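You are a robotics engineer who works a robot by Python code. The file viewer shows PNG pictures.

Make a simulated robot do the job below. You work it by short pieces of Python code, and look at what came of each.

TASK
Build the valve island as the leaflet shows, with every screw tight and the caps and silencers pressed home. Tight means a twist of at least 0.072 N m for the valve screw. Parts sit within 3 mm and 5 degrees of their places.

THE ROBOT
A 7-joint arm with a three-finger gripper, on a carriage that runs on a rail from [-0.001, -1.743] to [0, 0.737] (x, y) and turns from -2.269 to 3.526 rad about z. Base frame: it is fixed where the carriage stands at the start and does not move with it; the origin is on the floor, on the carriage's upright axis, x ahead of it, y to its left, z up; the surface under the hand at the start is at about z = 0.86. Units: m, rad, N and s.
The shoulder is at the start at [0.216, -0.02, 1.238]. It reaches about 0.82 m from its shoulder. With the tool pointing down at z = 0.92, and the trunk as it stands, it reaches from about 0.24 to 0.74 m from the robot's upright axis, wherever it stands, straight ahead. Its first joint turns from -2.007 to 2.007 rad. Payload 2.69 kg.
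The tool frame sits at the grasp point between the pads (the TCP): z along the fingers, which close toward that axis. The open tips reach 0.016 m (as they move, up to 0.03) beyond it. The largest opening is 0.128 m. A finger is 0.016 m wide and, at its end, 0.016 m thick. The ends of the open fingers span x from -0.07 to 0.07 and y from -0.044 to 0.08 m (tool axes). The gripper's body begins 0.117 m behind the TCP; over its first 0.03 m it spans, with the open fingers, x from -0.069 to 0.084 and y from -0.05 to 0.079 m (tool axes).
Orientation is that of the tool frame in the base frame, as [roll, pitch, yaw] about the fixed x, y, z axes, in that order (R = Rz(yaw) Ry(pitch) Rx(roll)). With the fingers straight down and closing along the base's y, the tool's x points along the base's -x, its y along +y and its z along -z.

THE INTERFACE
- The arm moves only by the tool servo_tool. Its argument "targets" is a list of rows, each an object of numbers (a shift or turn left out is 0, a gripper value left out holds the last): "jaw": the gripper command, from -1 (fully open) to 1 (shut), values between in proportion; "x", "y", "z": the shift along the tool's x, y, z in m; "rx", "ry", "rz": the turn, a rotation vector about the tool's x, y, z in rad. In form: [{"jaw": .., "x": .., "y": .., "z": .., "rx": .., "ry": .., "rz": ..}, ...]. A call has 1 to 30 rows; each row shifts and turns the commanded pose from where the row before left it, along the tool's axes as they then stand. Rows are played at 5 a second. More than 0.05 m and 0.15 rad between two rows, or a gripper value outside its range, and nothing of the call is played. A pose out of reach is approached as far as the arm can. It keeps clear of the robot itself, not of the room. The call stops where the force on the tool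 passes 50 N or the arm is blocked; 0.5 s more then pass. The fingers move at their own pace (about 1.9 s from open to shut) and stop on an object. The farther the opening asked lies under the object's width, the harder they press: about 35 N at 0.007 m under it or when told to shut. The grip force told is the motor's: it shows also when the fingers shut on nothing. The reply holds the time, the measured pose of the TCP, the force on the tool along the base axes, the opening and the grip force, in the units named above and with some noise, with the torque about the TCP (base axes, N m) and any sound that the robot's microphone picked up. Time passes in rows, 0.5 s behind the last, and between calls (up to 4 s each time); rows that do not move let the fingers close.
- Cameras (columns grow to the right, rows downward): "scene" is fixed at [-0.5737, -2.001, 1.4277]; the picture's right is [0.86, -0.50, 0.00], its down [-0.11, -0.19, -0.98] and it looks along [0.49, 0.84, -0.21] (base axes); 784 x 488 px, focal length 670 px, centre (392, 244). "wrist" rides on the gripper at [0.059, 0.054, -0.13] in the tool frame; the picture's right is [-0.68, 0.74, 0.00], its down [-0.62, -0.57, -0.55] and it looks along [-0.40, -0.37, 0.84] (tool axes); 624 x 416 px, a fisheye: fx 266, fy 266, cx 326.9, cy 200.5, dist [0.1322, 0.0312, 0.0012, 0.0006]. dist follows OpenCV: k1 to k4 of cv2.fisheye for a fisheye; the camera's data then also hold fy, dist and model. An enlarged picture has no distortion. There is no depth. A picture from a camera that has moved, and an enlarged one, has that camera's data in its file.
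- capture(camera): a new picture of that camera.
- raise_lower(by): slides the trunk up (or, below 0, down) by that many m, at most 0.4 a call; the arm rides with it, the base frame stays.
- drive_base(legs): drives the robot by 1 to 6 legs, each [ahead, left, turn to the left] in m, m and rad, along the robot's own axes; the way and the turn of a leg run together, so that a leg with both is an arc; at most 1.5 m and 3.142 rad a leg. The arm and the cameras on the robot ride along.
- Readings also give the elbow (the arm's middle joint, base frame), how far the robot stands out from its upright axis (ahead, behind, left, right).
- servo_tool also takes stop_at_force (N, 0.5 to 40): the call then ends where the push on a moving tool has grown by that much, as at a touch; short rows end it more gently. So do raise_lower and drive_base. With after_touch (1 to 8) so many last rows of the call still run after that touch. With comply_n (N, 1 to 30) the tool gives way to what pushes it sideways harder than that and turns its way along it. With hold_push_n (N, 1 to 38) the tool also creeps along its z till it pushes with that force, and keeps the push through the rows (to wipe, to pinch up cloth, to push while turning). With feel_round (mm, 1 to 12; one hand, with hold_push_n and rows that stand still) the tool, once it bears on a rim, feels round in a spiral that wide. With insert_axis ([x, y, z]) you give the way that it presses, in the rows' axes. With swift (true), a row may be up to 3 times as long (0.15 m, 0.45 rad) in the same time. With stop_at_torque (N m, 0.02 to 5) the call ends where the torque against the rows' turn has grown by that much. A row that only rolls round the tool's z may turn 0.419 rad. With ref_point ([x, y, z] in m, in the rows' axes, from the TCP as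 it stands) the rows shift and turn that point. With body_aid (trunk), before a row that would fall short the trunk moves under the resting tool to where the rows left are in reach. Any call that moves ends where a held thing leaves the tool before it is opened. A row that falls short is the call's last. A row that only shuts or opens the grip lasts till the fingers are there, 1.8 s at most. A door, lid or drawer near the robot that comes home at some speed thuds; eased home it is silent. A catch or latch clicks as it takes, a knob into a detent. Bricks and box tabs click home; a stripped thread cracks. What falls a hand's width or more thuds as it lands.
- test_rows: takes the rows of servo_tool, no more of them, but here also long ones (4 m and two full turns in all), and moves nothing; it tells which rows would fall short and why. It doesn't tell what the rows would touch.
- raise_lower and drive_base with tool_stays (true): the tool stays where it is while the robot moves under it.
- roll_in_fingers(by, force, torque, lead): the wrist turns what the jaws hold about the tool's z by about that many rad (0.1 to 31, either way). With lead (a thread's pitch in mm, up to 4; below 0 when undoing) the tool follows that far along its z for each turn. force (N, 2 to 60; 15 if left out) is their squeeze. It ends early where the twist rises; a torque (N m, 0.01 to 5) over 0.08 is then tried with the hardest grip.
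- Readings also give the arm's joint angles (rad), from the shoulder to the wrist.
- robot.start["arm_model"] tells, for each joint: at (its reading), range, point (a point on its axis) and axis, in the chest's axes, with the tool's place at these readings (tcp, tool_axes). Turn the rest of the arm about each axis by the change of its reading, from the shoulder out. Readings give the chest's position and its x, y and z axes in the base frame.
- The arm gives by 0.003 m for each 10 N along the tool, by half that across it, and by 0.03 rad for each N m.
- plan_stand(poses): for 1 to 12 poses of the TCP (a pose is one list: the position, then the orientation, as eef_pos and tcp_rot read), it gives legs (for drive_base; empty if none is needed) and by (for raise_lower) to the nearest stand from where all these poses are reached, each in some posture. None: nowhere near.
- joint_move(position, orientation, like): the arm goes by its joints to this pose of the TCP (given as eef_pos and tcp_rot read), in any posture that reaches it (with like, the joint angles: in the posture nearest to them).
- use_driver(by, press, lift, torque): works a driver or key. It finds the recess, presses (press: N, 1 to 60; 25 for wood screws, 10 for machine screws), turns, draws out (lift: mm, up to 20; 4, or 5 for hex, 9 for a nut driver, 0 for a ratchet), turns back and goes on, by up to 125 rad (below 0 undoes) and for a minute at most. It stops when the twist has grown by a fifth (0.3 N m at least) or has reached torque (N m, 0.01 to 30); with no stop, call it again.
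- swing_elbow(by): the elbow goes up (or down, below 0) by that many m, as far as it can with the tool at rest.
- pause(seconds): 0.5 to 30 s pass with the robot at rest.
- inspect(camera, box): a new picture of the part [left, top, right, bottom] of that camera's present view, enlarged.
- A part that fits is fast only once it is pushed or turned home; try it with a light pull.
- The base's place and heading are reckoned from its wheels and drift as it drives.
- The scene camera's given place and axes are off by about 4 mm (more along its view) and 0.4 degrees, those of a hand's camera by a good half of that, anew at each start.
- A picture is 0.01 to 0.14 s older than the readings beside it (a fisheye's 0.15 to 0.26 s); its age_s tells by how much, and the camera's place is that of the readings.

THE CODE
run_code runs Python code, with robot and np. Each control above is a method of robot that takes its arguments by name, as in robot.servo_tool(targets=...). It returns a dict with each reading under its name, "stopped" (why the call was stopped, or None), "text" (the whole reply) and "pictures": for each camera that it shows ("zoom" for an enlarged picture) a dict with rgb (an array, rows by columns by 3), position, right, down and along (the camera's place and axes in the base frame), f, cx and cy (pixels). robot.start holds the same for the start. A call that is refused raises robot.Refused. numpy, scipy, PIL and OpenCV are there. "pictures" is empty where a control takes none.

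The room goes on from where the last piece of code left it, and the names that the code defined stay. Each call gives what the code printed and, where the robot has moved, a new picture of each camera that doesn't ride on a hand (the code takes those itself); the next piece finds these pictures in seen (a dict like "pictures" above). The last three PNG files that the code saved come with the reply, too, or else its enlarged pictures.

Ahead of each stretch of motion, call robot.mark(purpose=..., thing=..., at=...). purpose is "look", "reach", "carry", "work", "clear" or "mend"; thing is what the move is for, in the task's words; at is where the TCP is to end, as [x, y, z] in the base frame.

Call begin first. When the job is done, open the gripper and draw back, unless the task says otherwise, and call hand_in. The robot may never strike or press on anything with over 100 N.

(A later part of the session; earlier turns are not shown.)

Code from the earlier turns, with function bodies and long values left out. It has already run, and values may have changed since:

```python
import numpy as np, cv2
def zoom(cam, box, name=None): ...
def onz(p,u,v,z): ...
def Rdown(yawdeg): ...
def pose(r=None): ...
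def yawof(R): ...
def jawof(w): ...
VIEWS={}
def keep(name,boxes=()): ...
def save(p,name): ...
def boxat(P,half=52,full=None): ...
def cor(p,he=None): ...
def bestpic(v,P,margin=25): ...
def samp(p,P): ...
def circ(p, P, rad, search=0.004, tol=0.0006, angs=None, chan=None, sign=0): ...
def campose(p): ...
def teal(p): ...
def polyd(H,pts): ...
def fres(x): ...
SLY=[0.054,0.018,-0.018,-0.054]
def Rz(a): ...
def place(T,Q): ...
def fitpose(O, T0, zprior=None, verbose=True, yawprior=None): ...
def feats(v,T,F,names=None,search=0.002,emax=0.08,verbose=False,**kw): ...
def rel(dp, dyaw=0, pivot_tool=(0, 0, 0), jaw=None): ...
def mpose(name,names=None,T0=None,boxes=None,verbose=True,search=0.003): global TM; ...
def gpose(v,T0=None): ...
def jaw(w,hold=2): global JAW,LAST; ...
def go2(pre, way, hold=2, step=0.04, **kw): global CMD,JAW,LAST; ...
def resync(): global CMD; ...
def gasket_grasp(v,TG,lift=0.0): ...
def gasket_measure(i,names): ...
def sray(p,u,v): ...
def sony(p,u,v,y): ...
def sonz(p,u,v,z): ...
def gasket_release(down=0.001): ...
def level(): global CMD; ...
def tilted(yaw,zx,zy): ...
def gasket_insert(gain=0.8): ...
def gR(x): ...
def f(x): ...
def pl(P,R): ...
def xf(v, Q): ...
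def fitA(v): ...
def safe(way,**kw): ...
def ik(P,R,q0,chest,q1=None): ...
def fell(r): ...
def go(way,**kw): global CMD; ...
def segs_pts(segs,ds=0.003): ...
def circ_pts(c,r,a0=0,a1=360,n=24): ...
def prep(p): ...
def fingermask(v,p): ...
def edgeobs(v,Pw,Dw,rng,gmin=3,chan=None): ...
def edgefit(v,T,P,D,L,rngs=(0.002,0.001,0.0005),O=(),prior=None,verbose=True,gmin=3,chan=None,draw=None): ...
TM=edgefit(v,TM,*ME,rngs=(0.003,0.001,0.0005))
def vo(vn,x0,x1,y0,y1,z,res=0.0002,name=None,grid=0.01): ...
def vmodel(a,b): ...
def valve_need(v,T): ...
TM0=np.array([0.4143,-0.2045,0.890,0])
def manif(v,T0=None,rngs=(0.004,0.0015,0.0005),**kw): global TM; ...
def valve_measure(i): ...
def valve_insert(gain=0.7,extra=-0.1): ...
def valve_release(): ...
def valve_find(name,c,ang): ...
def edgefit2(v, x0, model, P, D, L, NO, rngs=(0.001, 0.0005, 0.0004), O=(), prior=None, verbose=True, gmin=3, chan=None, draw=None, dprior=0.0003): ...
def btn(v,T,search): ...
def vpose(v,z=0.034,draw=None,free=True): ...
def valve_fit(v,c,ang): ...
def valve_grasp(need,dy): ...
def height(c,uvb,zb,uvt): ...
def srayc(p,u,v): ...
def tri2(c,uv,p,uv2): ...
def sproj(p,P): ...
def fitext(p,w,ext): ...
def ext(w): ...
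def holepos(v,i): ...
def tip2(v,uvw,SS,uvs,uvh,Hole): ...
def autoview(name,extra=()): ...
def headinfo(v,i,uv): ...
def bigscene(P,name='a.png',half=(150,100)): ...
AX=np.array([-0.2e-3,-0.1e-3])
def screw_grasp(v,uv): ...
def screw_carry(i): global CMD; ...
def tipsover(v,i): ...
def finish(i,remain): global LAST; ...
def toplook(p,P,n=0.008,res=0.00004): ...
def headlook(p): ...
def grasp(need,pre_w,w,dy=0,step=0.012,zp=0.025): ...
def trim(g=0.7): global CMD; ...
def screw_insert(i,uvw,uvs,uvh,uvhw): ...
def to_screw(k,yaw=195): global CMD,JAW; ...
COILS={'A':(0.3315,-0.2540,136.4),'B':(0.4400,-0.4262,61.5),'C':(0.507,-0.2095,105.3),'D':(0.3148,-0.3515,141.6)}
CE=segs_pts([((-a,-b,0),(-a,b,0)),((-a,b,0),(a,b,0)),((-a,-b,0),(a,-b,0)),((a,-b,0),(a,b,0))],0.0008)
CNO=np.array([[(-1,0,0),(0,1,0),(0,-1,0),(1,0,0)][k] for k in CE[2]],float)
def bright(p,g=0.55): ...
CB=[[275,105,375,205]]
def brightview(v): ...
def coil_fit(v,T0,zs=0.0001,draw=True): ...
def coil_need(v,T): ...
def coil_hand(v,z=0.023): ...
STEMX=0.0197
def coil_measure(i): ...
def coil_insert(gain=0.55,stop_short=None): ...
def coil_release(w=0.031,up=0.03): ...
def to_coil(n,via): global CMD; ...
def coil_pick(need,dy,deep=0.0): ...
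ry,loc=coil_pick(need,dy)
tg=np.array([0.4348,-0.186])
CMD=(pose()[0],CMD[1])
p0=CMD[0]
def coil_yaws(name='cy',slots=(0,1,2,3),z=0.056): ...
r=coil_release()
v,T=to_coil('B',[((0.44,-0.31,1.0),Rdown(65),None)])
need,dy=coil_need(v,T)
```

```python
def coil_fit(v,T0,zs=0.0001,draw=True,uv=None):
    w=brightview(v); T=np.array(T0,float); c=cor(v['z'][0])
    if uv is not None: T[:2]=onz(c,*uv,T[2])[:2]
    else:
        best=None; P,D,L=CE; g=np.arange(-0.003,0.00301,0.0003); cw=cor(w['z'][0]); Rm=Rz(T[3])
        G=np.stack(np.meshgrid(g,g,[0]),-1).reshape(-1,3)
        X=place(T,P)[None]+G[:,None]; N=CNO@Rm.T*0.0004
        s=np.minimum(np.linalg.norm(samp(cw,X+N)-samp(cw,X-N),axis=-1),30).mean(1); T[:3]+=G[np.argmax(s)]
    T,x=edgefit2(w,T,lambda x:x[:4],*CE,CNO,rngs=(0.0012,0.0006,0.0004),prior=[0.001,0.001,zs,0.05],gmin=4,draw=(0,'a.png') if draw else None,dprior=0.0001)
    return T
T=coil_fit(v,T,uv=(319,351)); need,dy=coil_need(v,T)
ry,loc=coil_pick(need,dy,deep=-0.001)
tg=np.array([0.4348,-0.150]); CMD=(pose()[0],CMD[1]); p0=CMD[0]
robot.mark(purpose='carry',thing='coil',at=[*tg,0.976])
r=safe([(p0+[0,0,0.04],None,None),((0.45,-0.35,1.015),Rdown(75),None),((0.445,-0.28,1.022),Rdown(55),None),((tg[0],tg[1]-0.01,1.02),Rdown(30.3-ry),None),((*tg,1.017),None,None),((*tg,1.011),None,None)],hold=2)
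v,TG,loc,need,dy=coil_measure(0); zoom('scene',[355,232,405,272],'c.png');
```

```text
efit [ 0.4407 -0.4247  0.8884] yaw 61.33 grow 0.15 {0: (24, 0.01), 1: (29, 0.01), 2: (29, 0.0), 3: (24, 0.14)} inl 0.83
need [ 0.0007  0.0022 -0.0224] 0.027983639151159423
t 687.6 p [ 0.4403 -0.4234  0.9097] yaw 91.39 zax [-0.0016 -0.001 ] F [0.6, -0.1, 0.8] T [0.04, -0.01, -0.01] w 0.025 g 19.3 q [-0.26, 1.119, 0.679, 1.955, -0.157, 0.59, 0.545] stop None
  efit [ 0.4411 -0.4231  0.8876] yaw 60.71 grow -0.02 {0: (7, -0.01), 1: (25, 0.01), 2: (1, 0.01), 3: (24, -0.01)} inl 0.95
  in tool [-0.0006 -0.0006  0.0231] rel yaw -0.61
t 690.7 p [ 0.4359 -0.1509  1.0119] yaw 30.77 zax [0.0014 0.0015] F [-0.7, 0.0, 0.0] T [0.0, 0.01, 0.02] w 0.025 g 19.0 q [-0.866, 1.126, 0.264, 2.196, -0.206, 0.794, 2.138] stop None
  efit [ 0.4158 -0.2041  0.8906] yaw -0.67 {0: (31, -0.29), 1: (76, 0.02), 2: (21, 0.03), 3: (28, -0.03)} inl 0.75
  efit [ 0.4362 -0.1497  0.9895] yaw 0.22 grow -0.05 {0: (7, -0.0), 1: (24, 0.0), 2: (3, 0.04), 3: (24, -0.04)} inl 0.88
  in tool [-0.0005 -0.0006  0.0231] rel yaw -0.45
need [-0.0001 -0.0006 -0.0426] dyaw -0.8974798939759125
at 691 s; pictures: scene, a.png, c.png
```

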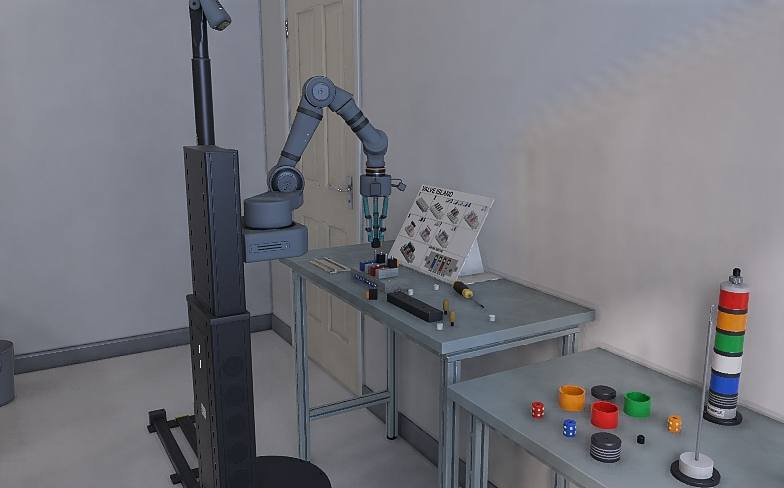

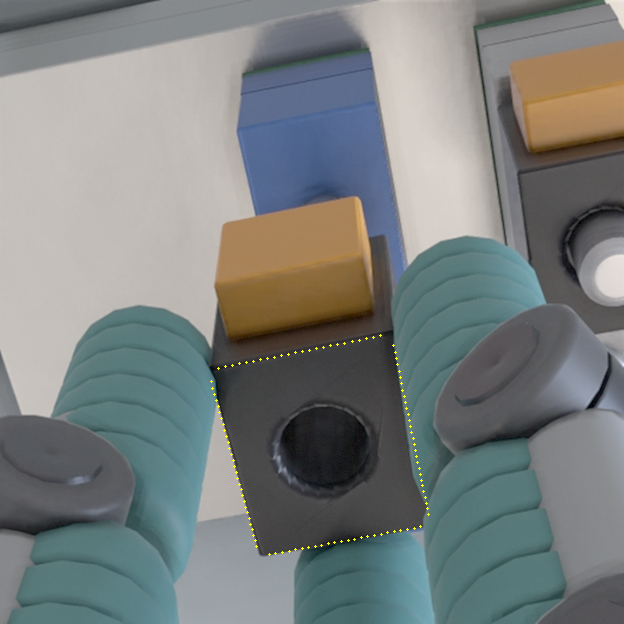

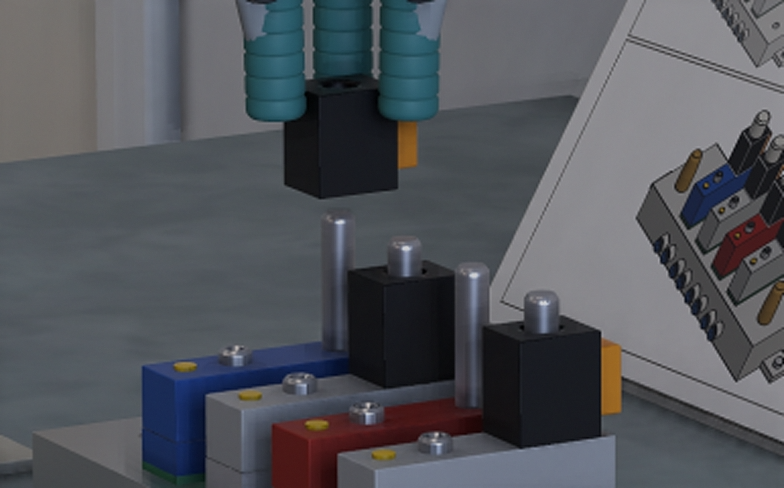

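```python
need=np.array([-0.0009,-0.0002,need[2]]); dy=-0.2
r=coil_insert(0.8,stop_short=0.007); assert not r['stopped']
v=keep('x',CB); save(bright(v['z'][0]),'a.png'); zoom('scene',[355,240,405,280],'c.png');
```

```text
t 692.4 p [ 0.4345 -0.1497  1.0008] yaw 30.77 zax [-0.0005  0.0027] F [0.3, 0.8, -0.5] T [0.01, -0.01, 0.02] w 0.025 g 19.4 q [-0.874, 1.134, 0.293, 2.211, -0.192, 0.74, 2.152] stop None
t 694.1 p [ 0.4353 -0.15    0.9764] yaw 30.77 zax [-0.0005  0.0027] F [-0.6, 1.4, -0.9] T [0.0, -0.01, 0.03] w 0.025 g 19.7 q [-0.888, 1.152, 0.368, 2.236, -0.159, 0.623, 2.18] stop None
at 694 s; pictures: scene, a.png, c.png
```

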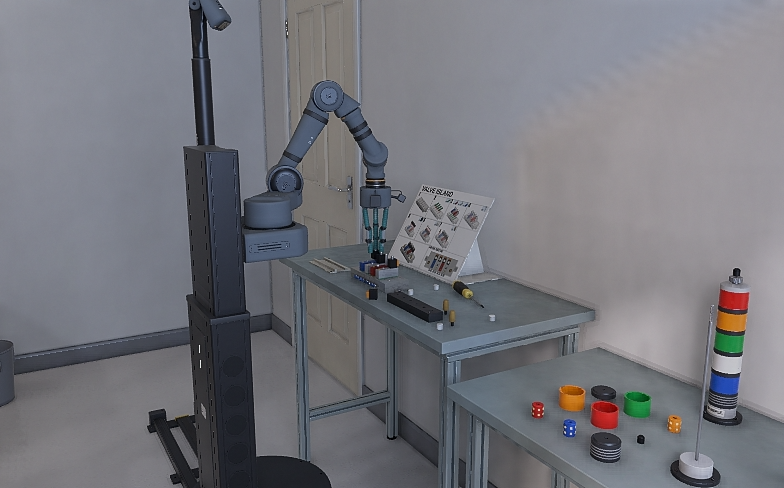

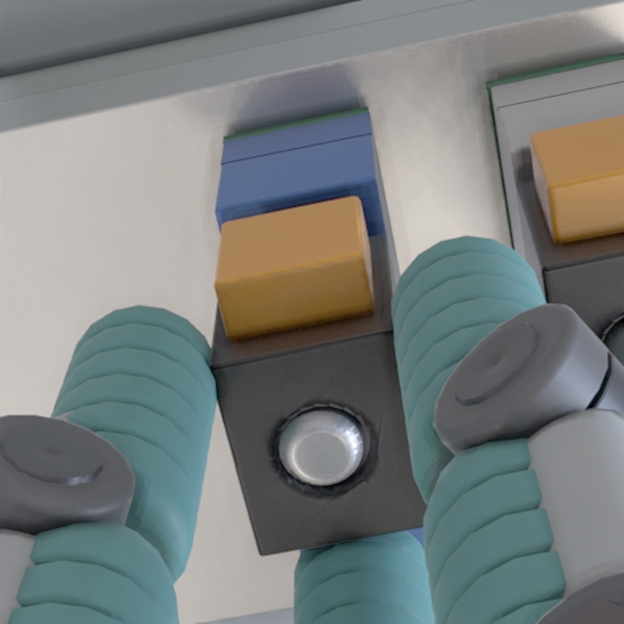

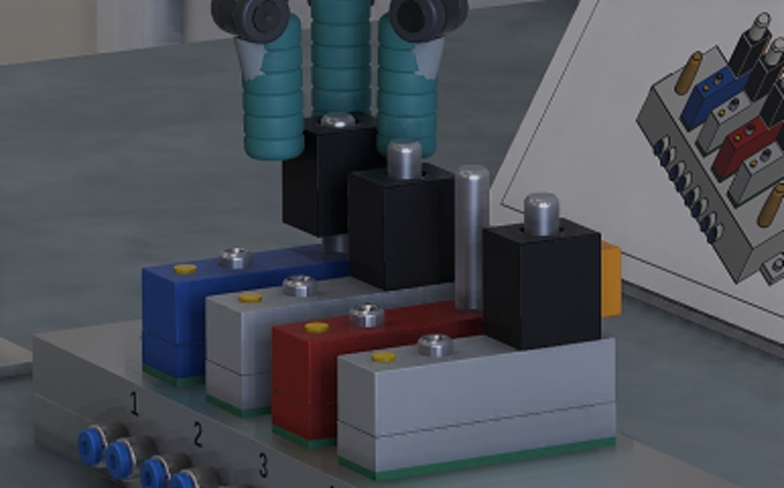

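```python
r=coil_release(0.030,0.024); print([ (k,r[k]) for k in r if 'sound' in k or 'heard' in k])
v=coil_yaws(slots=(0,1,3)); save(bright(v['z'][0]),'b.png'); zoom('scene',[355,240,405,280],'c.png')
v,T=to_coil('D',[((0.41,-0.24,1.0),Rdown(75),None),((0.36,-0.32,0.99),Rdown(130),None)]); need,dy=coil_need(v,T)
```

```text
t 695.6 p [ 0.4339 -0.1489  1.    ] yaw 30.77 zax [0.0023 0.002 ] F [-0.3, -0.5, -0.4] T [0.01, 0.03, -0.01] w 0.0304 g 0.0 q [-0.871, 1.133, 0.291, 2.217, -0.19, 0.735, 2.152] stop None
[]
  efit [ 0.4166 -0.2033  0.8903] yaw -0.12 {0: (41, -0.19), 1: (68, 0.05), 2: (19, 0.06), 3: (28, -0.02)} inl 0.78
coil 1 [-1.0635 -0.3085  0.1519] yaw -0.1
coil 2 [-0.7395 -0.6174 -0.0148] yaw -1.2
coil 4 [-1.159 -0.454  0.094] yaw -0.6
t 700.7 p [ 0.314  -0.3543  0.9341] yaw 171.60 zax [0.0001 0.0006] F [-0.3, 0.3, -0.6] T [0.01, 0.0, 0.02] w 0.0384 g 0.0 q [-0.377, 1.48, 0.367, 2.464, -0.091, 0.36, -1.045] stop None
  efit [ 0.3162 -0.3517  0.8877] yaw 142.48 grow 0.04 {0: (24, 0.0), 1: (29, -0.0), 2: (29, -0.0), 3: (24, 0.01)} inl 1.00
need [ 0.0006  0.0027 -0.023 ] 0.8324628186250322
at 701 s; pictures: scene, b.png, c.png, a.png
```

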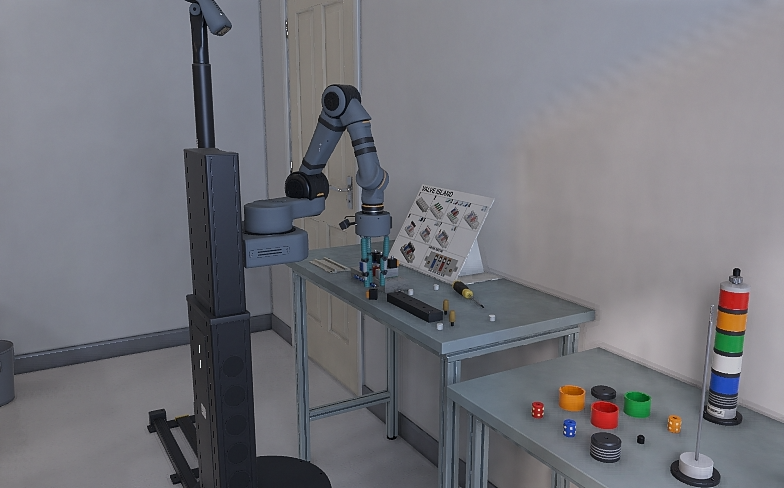

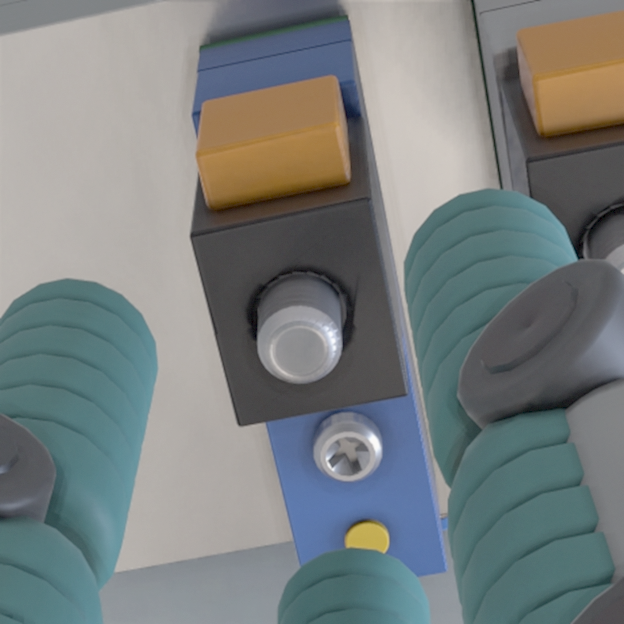

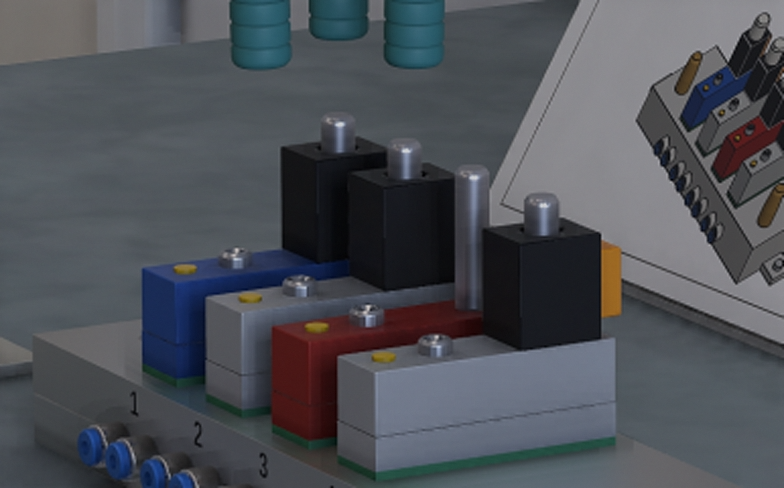

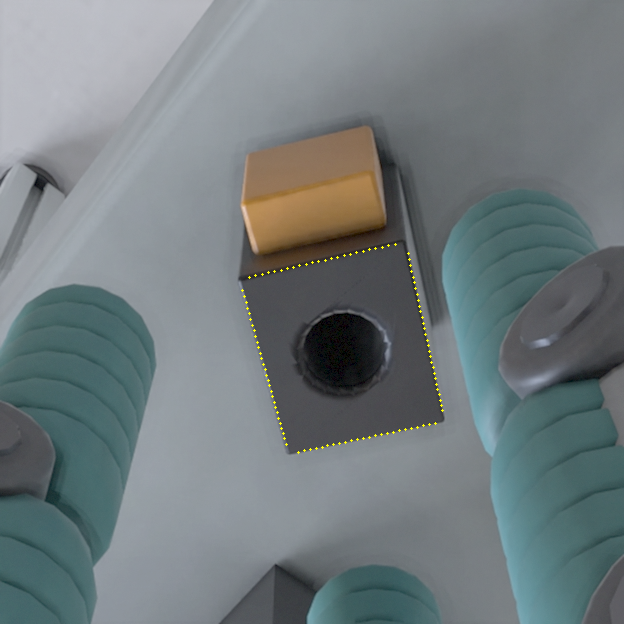

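```python
STEMX=0.0192
ry,loc=coil_pick(need,dy,deep=-0.001)
tg=np.array([0.4348,-0.222]); CMD=(pose()[0],CMD[1]); p0=CMD[0]
robot.mark(purpose='carry',thing='coil',at=[*tg,0.976])
r=safe([(p0+[0.004,0,0.045],None,None),((0.35,-0.32,1.0),Rdown(135),None),((0.40,-0.26,1.022),Rdown(80),None),((*tg,1.02),Rdown(30.3-ry),None),((*tg,1.010),None,None)],hold=2)
v,TG,loc,need,dy=coil_measure(2); zoom('scene',[360,235,410,275],'c.png');
```

```text
t 702.9 p [ 0.3153 -0.3499  0.9094] yaw 172.63 zax [-0.0008  0.0017] F [0.3, -0.1, -0.2] T [0.01, -0.01, -0.06] w 0.0252 g 19.6 q [-0.456, 1.55, 0.456, 2.435, -0.075, 0.295, -1.038] stop None
  efit [ 0.3153 -0.3517  0.8885] yaw 141.68 grow -0.05 {0: (8, -0.01), 1: (25, -0.01), 3: (24, -0.0)} inl 0.93
  in tool [-0.0005 -0.0006  0.0232] rel yaw -0.90
t 708.1 p [ 0.4357 -0.2219  1.0096] yaw 31.40 zax [ 0.0036 -0.002 ] F [-0.2, -0.6, 0.3] T [-0.01, -0.01, 0.02] w 0.0252 g 19.4 q [-0.812, 1.29, 0.288, 2.1, -0.229, 0.873, 1.885] stop None
  efit [ 0.4172 -0.2055  0.8898] yaw -0.24 {0: (30, -0.28), 1: (76, 0.04), 2: (28, 0.07), 3: (28, -0.02)} inl 0.68
  efit [ 0.4366 -0.2233  0.9878] yaw 0.30 grow 0.11 {0: (7, 0.01), 1: (23, 0.01), 2: (1, 0.12), 3: (24, -0.02)} inl 0.85
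  in tool [-0.0001 -0.0003  0.0227] rel yaw -1.11
need [-0.0003 -0.0003 -0.0418] dyaw -0.5332743184112019
at 708 s; pictures: scene, a.png, c.png
```

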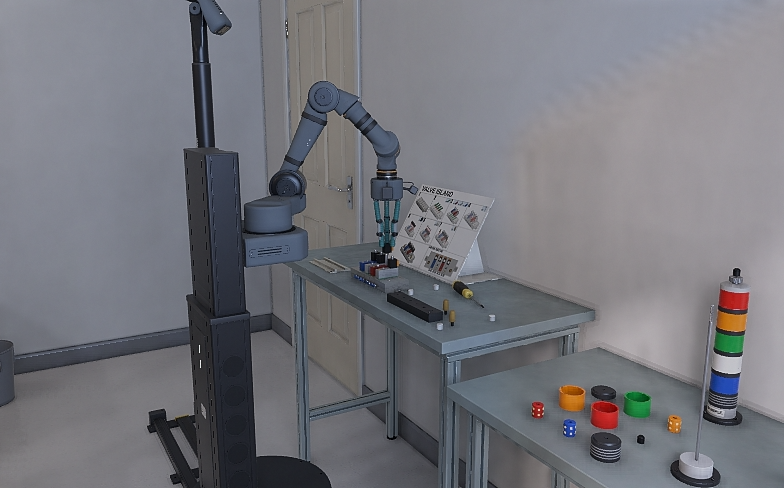

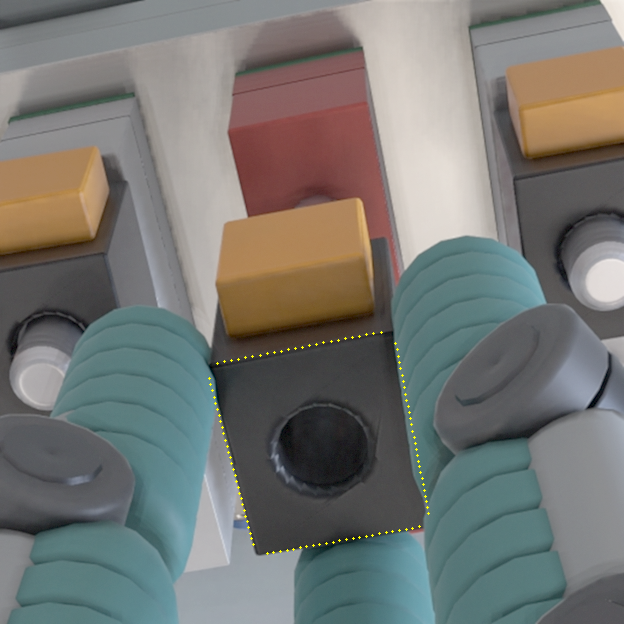

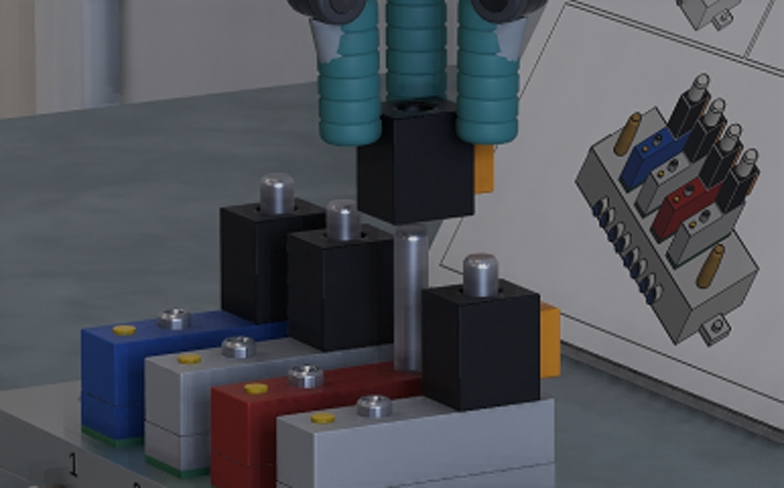

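```python
need=np.array([-0.0011,-0.0001,need[2]+0.0005]); dy=-0.3
r=coil_insert(0.85,stop_short=0.0075); assert not r['stopped']
r=coil_release(0.030,0.024)
v=coil_yaws(slots=(0,1,2,3)); save(v['full'],'b.png'); zoom('scene',[355,240,405,280],'c.png')
vC=keep('caps',[boxat(P,45) for P in [(0.436,-0.367,0.87),(0.527,-0.36,0.87)]]); save(vC['z'][0],'a.png')
```

```text
t 709.6 p [ 0.4343 -0.2222  1.0009] yaw 30.94 zax [ 0.0025 -0.0003] F [-0.1, -0.2, -1.0] T [0.01, 0.01, 0.01] w 0.0252 g 18.8 q [-0.819, 1.3, 0.307, 2.117, -0.216, 0.831, 1.901] stop None
t 711.3 p [ 0.4346 -0.2224  0.9759] yaw 31.05 zax [ 0.0036 -0.002 ] F [-0.1, -0.7, -0.8] T [0.01, 0.01, 0.0] w 0.0252 g 19.6 q [-0.833, 1.316, 0.375, 2.142, -0.187, 0.723, 1.932] stop None
t 713.1 p [ 0.4345 -0.2224  1.0019] yaw 31.00 zax [-0.0008  0.0014] F [0.2, -0.5, -0.2] T [0.04, 0.02, 0.01] w 0.0302 g 0.1 q [-0.81, 1.29, 0.309, 2.115, -0.218, 0.838, 1.901] stop None
  efit [ 0.4166 -0.2054  0.8884] yaw 0.08 {0: (32, -0.3), 1: (68, 0.04), 2: (28, 0.01), 3: (28, -0.01)} inl 0.70
coil 1 [-1.3213  0.0094 -0.0527] yaw 0.0
coil 2 [-0.8219 -0.3502 -0.0116] yaw -0.8
coil 3 [-1.0346 -0.1822 -0.0752] yaw 0.2
coil 4 [-1.3731 -0.3803 -0.0036] yaw 0.1
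at 713 s; pictures: scene, b.png, c.png, a.png
```

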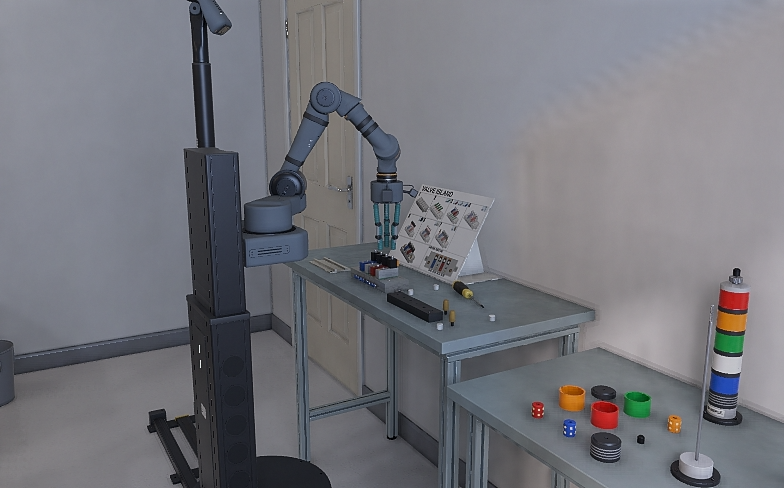

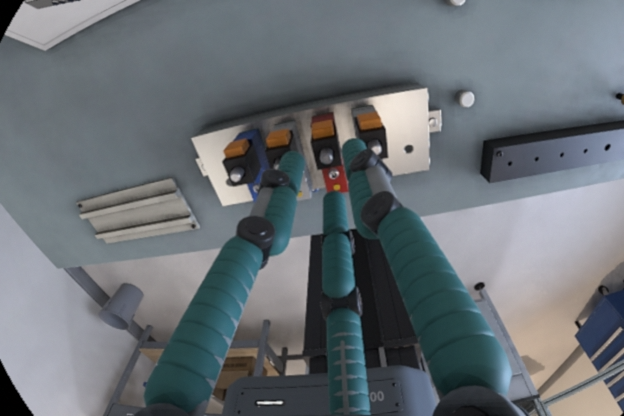

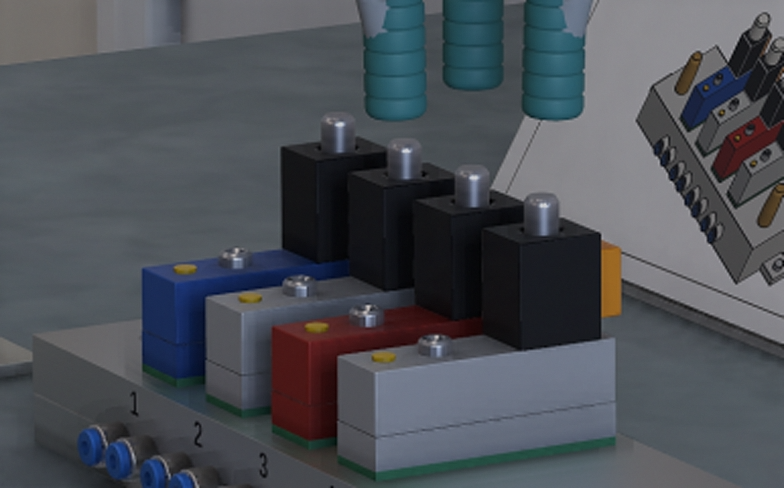

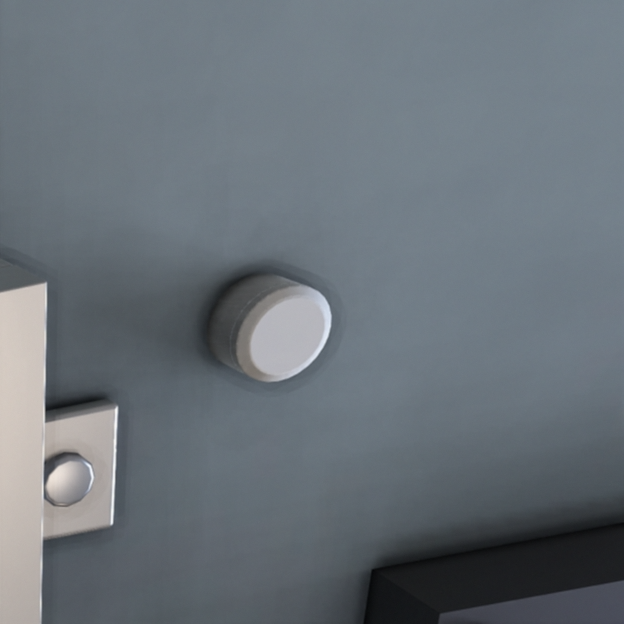

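```python
v=VIEWS['cy']; manif(v)
for i in (0,2):
    P=place(TM,(0.0191,SLY[i],0.065)); c=cor(bestpic(v,P))
    C,rr,e=circ(c,P,0.0033,search=0.002); print(i,(C-TM[:3])@Rz(TM[3]),rr,e)
S1=zoom('scene',[400,278,446,308],'a.png'); S2=zoom('scene',[430,295,500,338],'b.png')
A=vo('start',0.32,0.58,-0.76,-0.33,0.873,0.0004,'c.png',0.02)
```

```text
efit [ 0.4166 -0.2054  0.8884] yaw 0.08 {0: (32, -0.3), 1: (68, 0.04), 2: (28, 0.01), 3: (28, -0.01)} inl 0.70
0 [0.0184 0.0541 0.065 ] 0.0033449650398530385 0.15897560027465485
2 [ 0.0187 -0.0187  0.065 ] 0.003522143080253784 0.171991734588754
at 713 s; pictures: a.png, b.png, c.png
```

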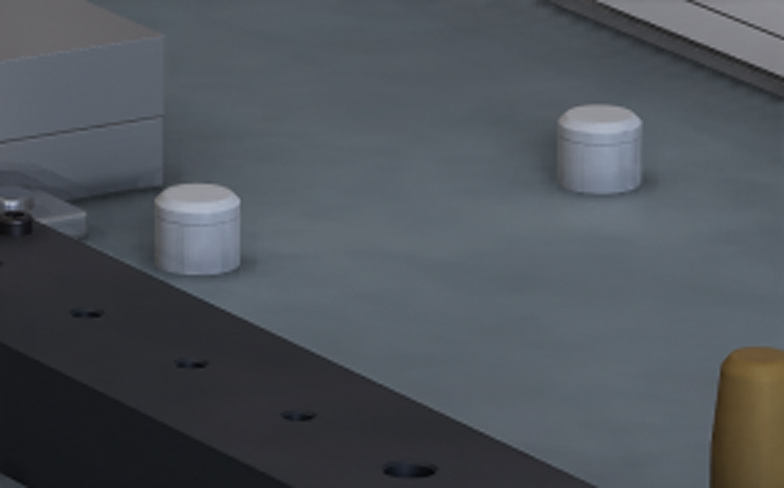

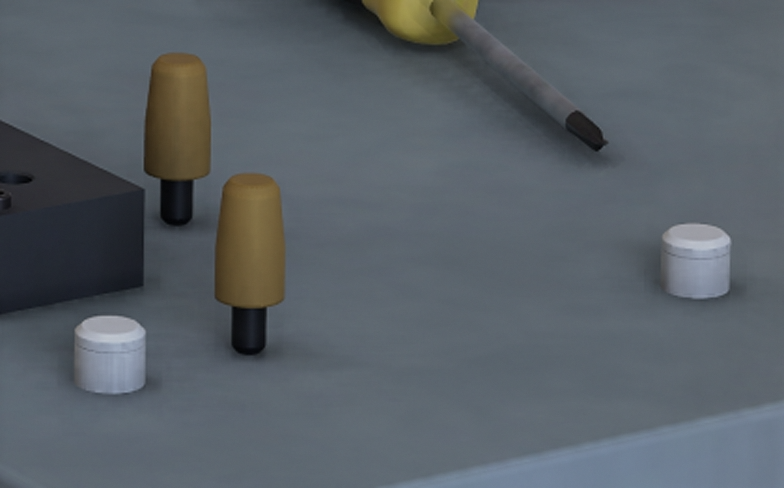

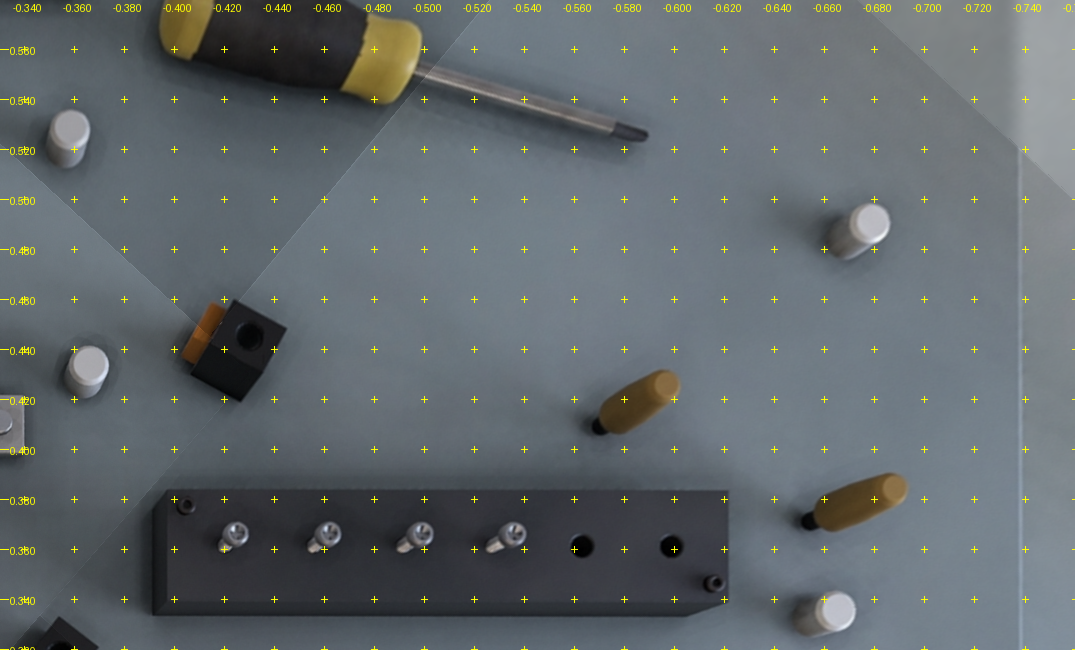

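```python
CAPS=[(0.4345,-0.366),(0.5285,-0.3585),(0.4905,-0.678),(0.3357,-0.6635)]
def capfit(v,P,search=0.004):
    c=cor(v['z'][0]); C,rr,e=circ(c,P,0.008,search=search,angs=None)
    return C,rr,e
def to_cap(k,via):
    global CMD
    x,y=CAPS[k]; CMD=(pose()[0],CMD[1]); trim(0.5)
    robot.mark(purpose='reach',thing='cap',at=[x,y,0.892])
    r=safe(via+[((x,y,0.96),Rdown(30),jawof(0.028)),((x,y,0.916),None,None)],hold=2)
    v=keep('cap',CB); save(v['z'][0],'a.png'); return v
v=to_cap(0,[((0.436,-0.33,1.0),None,None)])
Pc,Rc=campose(v['full']); zo=(Pc[2]-pose()[0][2])*0.7; c=cor(v['z'][0])
for z,rad in [(0.874,0.0062),(0.872,0.008)]: print(circ(c,(*CAPS[0],z+zo),rad,search=0.004))
```

```text
t 715.2 p [ 0.4335 -0.3641  0.9163] yaw 30.25 zax [-0.0018 -0.0029] F [0.3, -0.4, 0.3] T [-0.03, -0.01, -0.04] w 0.0273 g 0.1 q [-0.564, 1.367, 0.67, 1.97, -0.154, 0.579, 1.669] stop None
(array([ 0.4361, -0.3655,  0.8741]), np.float64(0.006434833601409681), 0.061067475755560534)
(array([ 0.436 , -0.3653,  0.8721]), np.float64(0.008008395426095001), 0.03038817449926498)
at 715 s; pictures: scene, a.png
```

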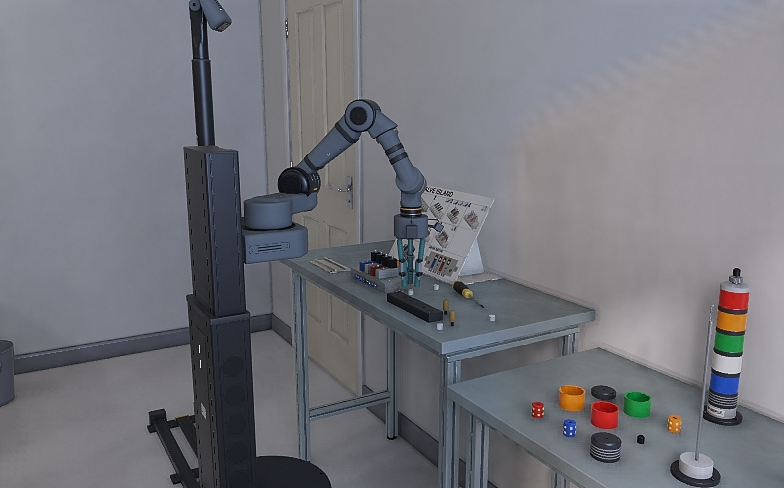

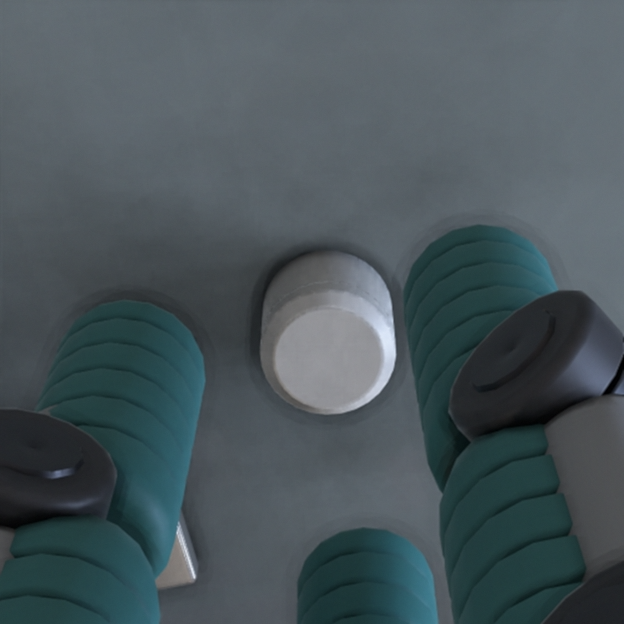

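```python
def cap_pick(v,k):
    Pc,Rc=campose(v['full']); zo=(Pc[2]-pose()[0][2])*0.6; c=cor(v['z'][0])
    C,rr,e=circ(c,(*CAPS[k],0.872+zo),0.008,search=0.005); print(C,rr,e); assert abs(rr-0.008)<0.0004
    need=C+[0,0,-0.007]-(Pc+Rc@np.r_[AX,0.028]); print('need',need); trim(0.5)
    r=grasp(need,0.023,0.006); assert 0.014<r['gripper_width']<0.017
    v=keep('caph',CB); Pc,Rc=campose(v['full']); c=cor(v['z'][0]); C,rr,e=circ(c,Pc+Rc@np.r_[AX,0.019],0.0064,search=0.002,angs=np.r_[-50:50:4]+yawof(Rc)-30); print('top in tool',Rc.T@(C-Pc),rr,e,'eef z',pose()[0][2]); save(v['z'][0],'b.png')
    return pose()[0][2]-0.860
def cap_carry(i,hb,via):
    global CMD
    tg=np.array([0.4344,-0.1501-0.036*i]); CMD=(pose()[0],CMD[1]); p0=CMD[0]
    robot.mark(purpose='carry',thing='cap',at=[*tg,0.946+hb])
    r=safe([(p0+[0,0,0.04],None,None)]+via+[((tg[0],tg[1]-0.015,1.008),None,None),((*tg,1.002),None,None),((*tg,0.9595+hb),None,None)],hold=2)
    v=keep('pc',CB+[boxat(place(TM0,(x,y,z)),h) for x,y,z,h in [(0,0.085,0,70),(0,-0.085,0,70)]]+[boxat(place(TM0,(0.019,y,0.06)),45) for y in SLY]); manif(v)
    save(bright(v['z'][0],0.7),'a.png'); SS=zoom('scene',[362,240,408,270],'c.png'); return v,SS
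hb=cap_pick(v,0)
v,SS=cap_carry(0,hb,[((0.436,-0.335,1.005),None,None)])
```

```text
[ 0.436  -0.3653  0.8721] 0.008009769625879208 0.02837056215371312
need [ 0.0009 -0.0007 -0.0233]
t 717.5 p [ 0.4354 -0.3659  0.8923] yaw 30.25 zax [-0.0029 -0.001 ] F [-0.1, -0.2, 0.3] T [0.03, -0.02, -0.01] w 0.0155 g 33.6 q [-0.569, 1.372, 0.742, 1.96, -0.134, 0.511, 1.686] stop None
top in tool [-0.0011 -0.0005  0.019 ] 0.007206627519568978 0.03805496350979369 eef z 0.8923
t 720.0 p [ 0.4333 -0.1519  0.9907] yaw 30.25 zax [-0.0029 -0.001 ] F [0.1, 0.1, -0.7] T [0.0, -0.02, -0.01] w 0.0155 g 33.5 q [-0.944, 1.222, 0.339, 2.178, -0.19, 0.728, 2.152] stop None
  efit [ 0.4156 -0.2036  0.8898] yaw 0.01 {0: (33, -0.3), 1: (67, 0.04), 2: (25, 0.01), 3: (28, -0.01)} inl 0.70
at 720 s; pictures: scene, b.png, a.png, c.png
```

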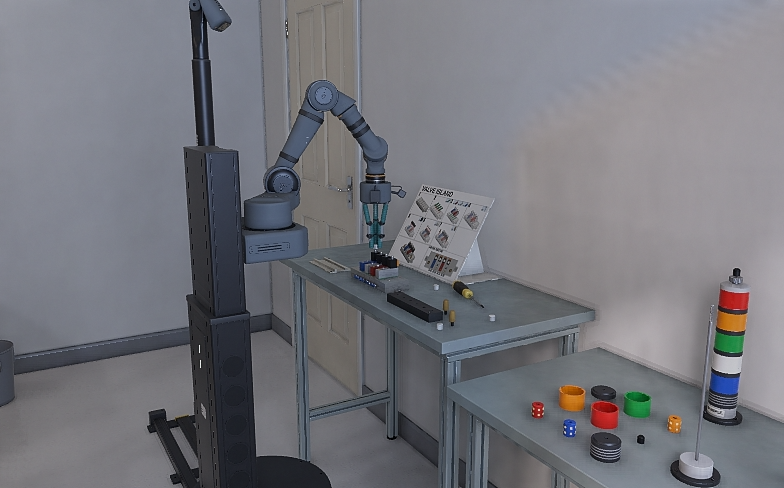

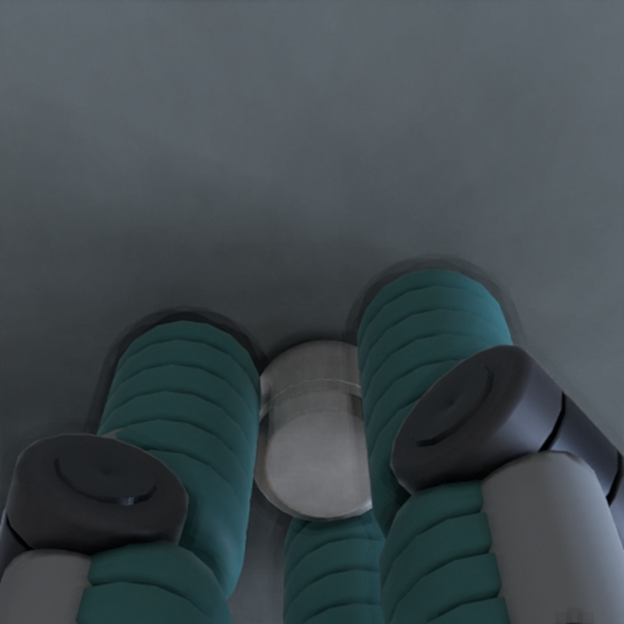

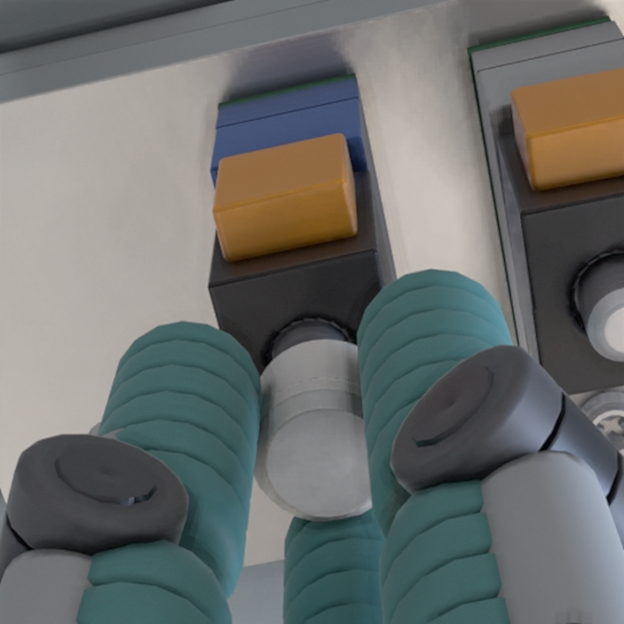

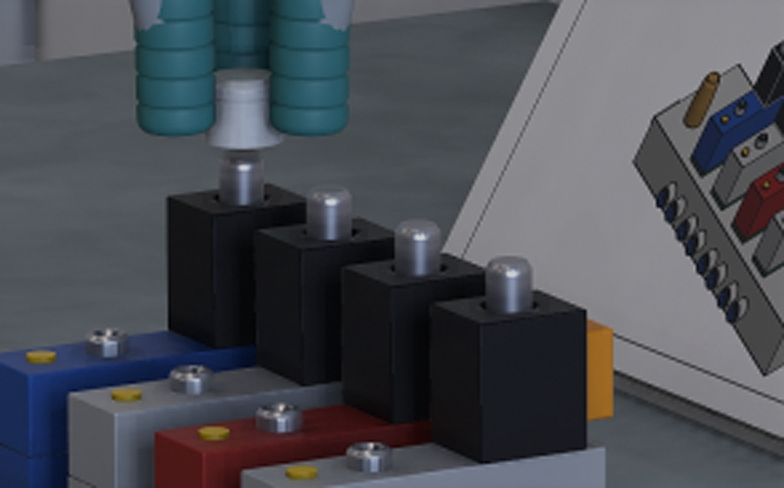

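```python
def cap_need(v,i,hb):
    Pc,Rc=campose(v['full']); w=brightview(v); c=cor(v['z'][0]); ca=yawof(Rc)-42.5
    B,rr,e=circ(c,Pc+Rc@np.r_[AX,hb],0.008,search=0,tol=0.0012,angs=ca+np.r_[-30:45:3]); 
    a=np.radians(ca); apex=B+rr*np.array([np.cos(a),np.sin(a),0]); print('cap bottom apex-derived centre in tool',Rc.T@(apex-0.008*np.array([np.cos(a),np.sin(a),0])-Pc),e)
    T,x=edgefit2(w,np.r_[place(TM,(0.0189,SLY[i],0.056)),TM[3]],lambda x:x[:4],*CE,CNO,rngs=(0.001,0.0006,0.0004),prior=[0.001,0.001,0.0001,0.02],gmin=4,dprior=0.0001,draw=(0,'a.png'))
    ax=Pc+Rc@np.r_[AX,hb]; n1=place(TM,(0.0186,SLY[i],0.056))-ax; n2=T[:3]-ax; print('need manifold',n1,'coil',n2,'along scene right',n1[:2]@[0.86,-0.5],n2[:2]@[0.86,-0.5]); return (n1+n2)/2
need=cap_need(v,0,hb)
```

```text
cap bottom apex-derived centre in tool [-0.0001  0.0002  0.0323] 0.0020986338271945792
  efit [ 0.4344 -0.15    0.946 ] yaw 2.42 grow -0.04 {0: (2, -0.12), 1: (5, 0.0), 2: (5, -0.02), 3: (24, 0.0)} inl 0.83
need manifold [ 0.0003  0.0013 -0.0122] coil [ 0.0005  0.001  -0.0122] along scene right -0.00043649189837427493 -7.150943347730086e-05
at 720 s; pictures: a.png
```

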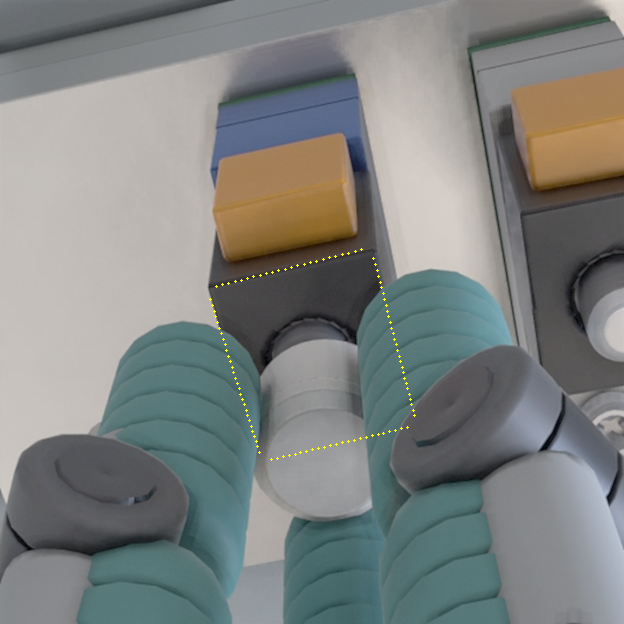

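```python
need[:2]=[-0.0001,0.0012]
t1=rel((need[0],need[1],-0.001),0)
r=go([t1,(t1[0]+[0,0,need[2]-0.002],None,None)],step=0.001,ease=False,stop_at_force=5)
def cap_gap(i,hb):
    v=keep('pc',CB+[boxat(place(TM0,(x,y,z)),h) for x,y,z,h in [(0,0.085,0,70),(0,-0.085,0,70)]]); manif(v); Pc,Rc=campose(v['full'])
    print('cap bottom over coil (if no slip) %.1f'%((Pc[2]-hb-TM[2]-0.056)*1e3)); save(bright(v['z'][0],0.7),'b.png'); bigscene((0.434,-0.150-0.036*i,0.953)); return v
v=cap_gap(0,hb)
```

```text
t 723.9 p [ 0.4344 -0.1497  0.9787] yaw 30.25 zax [-0.0029 -0.001 ] F [0.2, -0.5, 1.4] T [-0.01, 0.01, 0.03] w 0.0155 g 33.8 q [-0.953, 1.227, 0.375, 2.189, -0.175, 0.674, 2.168] stop stopped in row 16: the force on the tool changed by as much as was asked; the commanded pose now lies on the row's line, as far along as the tool got
  efit [ 0.4159 -0.2041  0.8903] yaw -0.01 {0: (26, -0.27), 1: (62, 0.01), 2: (23, 0.02), 3: (28, -0.01)} inl 0.73
cap bottom over coil (if no slip) 0.3
at 724 s; pictures: scene, b.png, a.png
```

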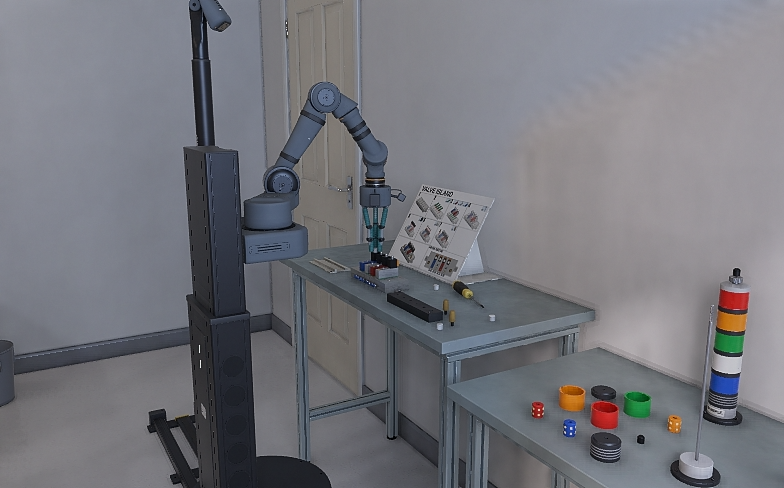

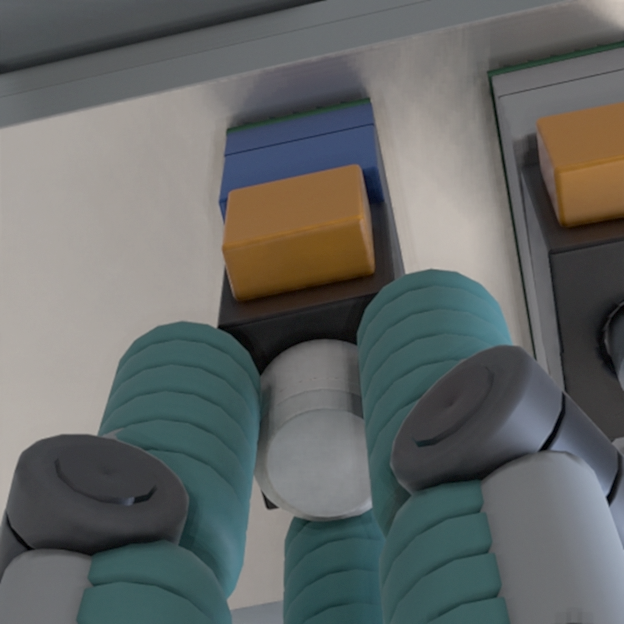

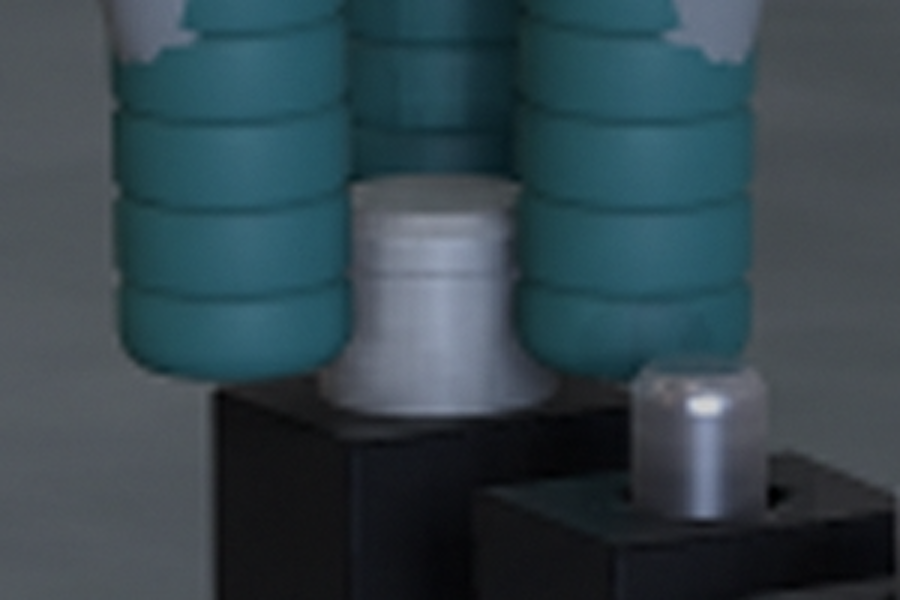

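```python
robot.mark(purpose='work',thing='cap',at=list(pose()[0]))
z0=pose()[0][2]
r=go([(CMD[0]+[0,0,-0.008],None,None)],step=0.0008,ease=False,stop_at_force=17); print(r['text'])
v=cap_gap(0,hb)
```

```text
t 726.1 p [ 0.4344 -0.1497  0.9787] yaw 30.25 zax [-0.0012  0.    ] F [1.0, -0.9, 3.8] T [0.04, 0.0, 0.03] w 0.0155 g 33.7 q [-0.951, 1.227, 0.374, 2.189, -0.173, 0.672, 2.168] stop stopped in row 9: the force on the tool changed by as much as was asked; the commanded pose now lies on the row's line, as far along as the tool got
clock: 726.1
eef_pos: [0.4344, -0.1497, 0.9787]
tcp_rot: [-3.141, 0.001, 0.528]
wrist_force: [1.0, -0.9, 3.8]
torque: [0.04, 0.0, 0.03]
gripper_width: 0.0155
grasp_force: 33.7
joint angles: [-0.951, 1.227, 0.374, 2.189, -0.173, 0.672, 2.168]
elbow: [0.2834, -0.1065, 1.4344]
joints allow a turn about the tool's z of: [0.873, -5.585]
trunk travel left (down, up): [-0.797, 0.193]
robot x, y, heading: [-0.0017, -0.1979, -0.005]
stands out: [0.539, 0.219, 1.144, 1.756]
chest position: [-0.0001, -0.1968, 1.18]
chest axes: [[1.0, 0.0, 0.0004], [0.0, 1.0, 0.0], [-0.0004, 0.0, 1.0]]
stops so far: 1
stopped in row 9: the force on the tool changed by as much as was asked; the commanded pose now lies on the row's line, as far along as the tool got
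  efit [ 0.416  -0.2042  0.8903] yaw -0.00 {0: (26, -0.3), 1: (62, 0.02), 2: (23, 0.01), 3: (28, -0.01)} inl 0.73
cap bottom over coil (if no slip) 0.3
at 726 s; pictures: scene, b.png, a.png
```

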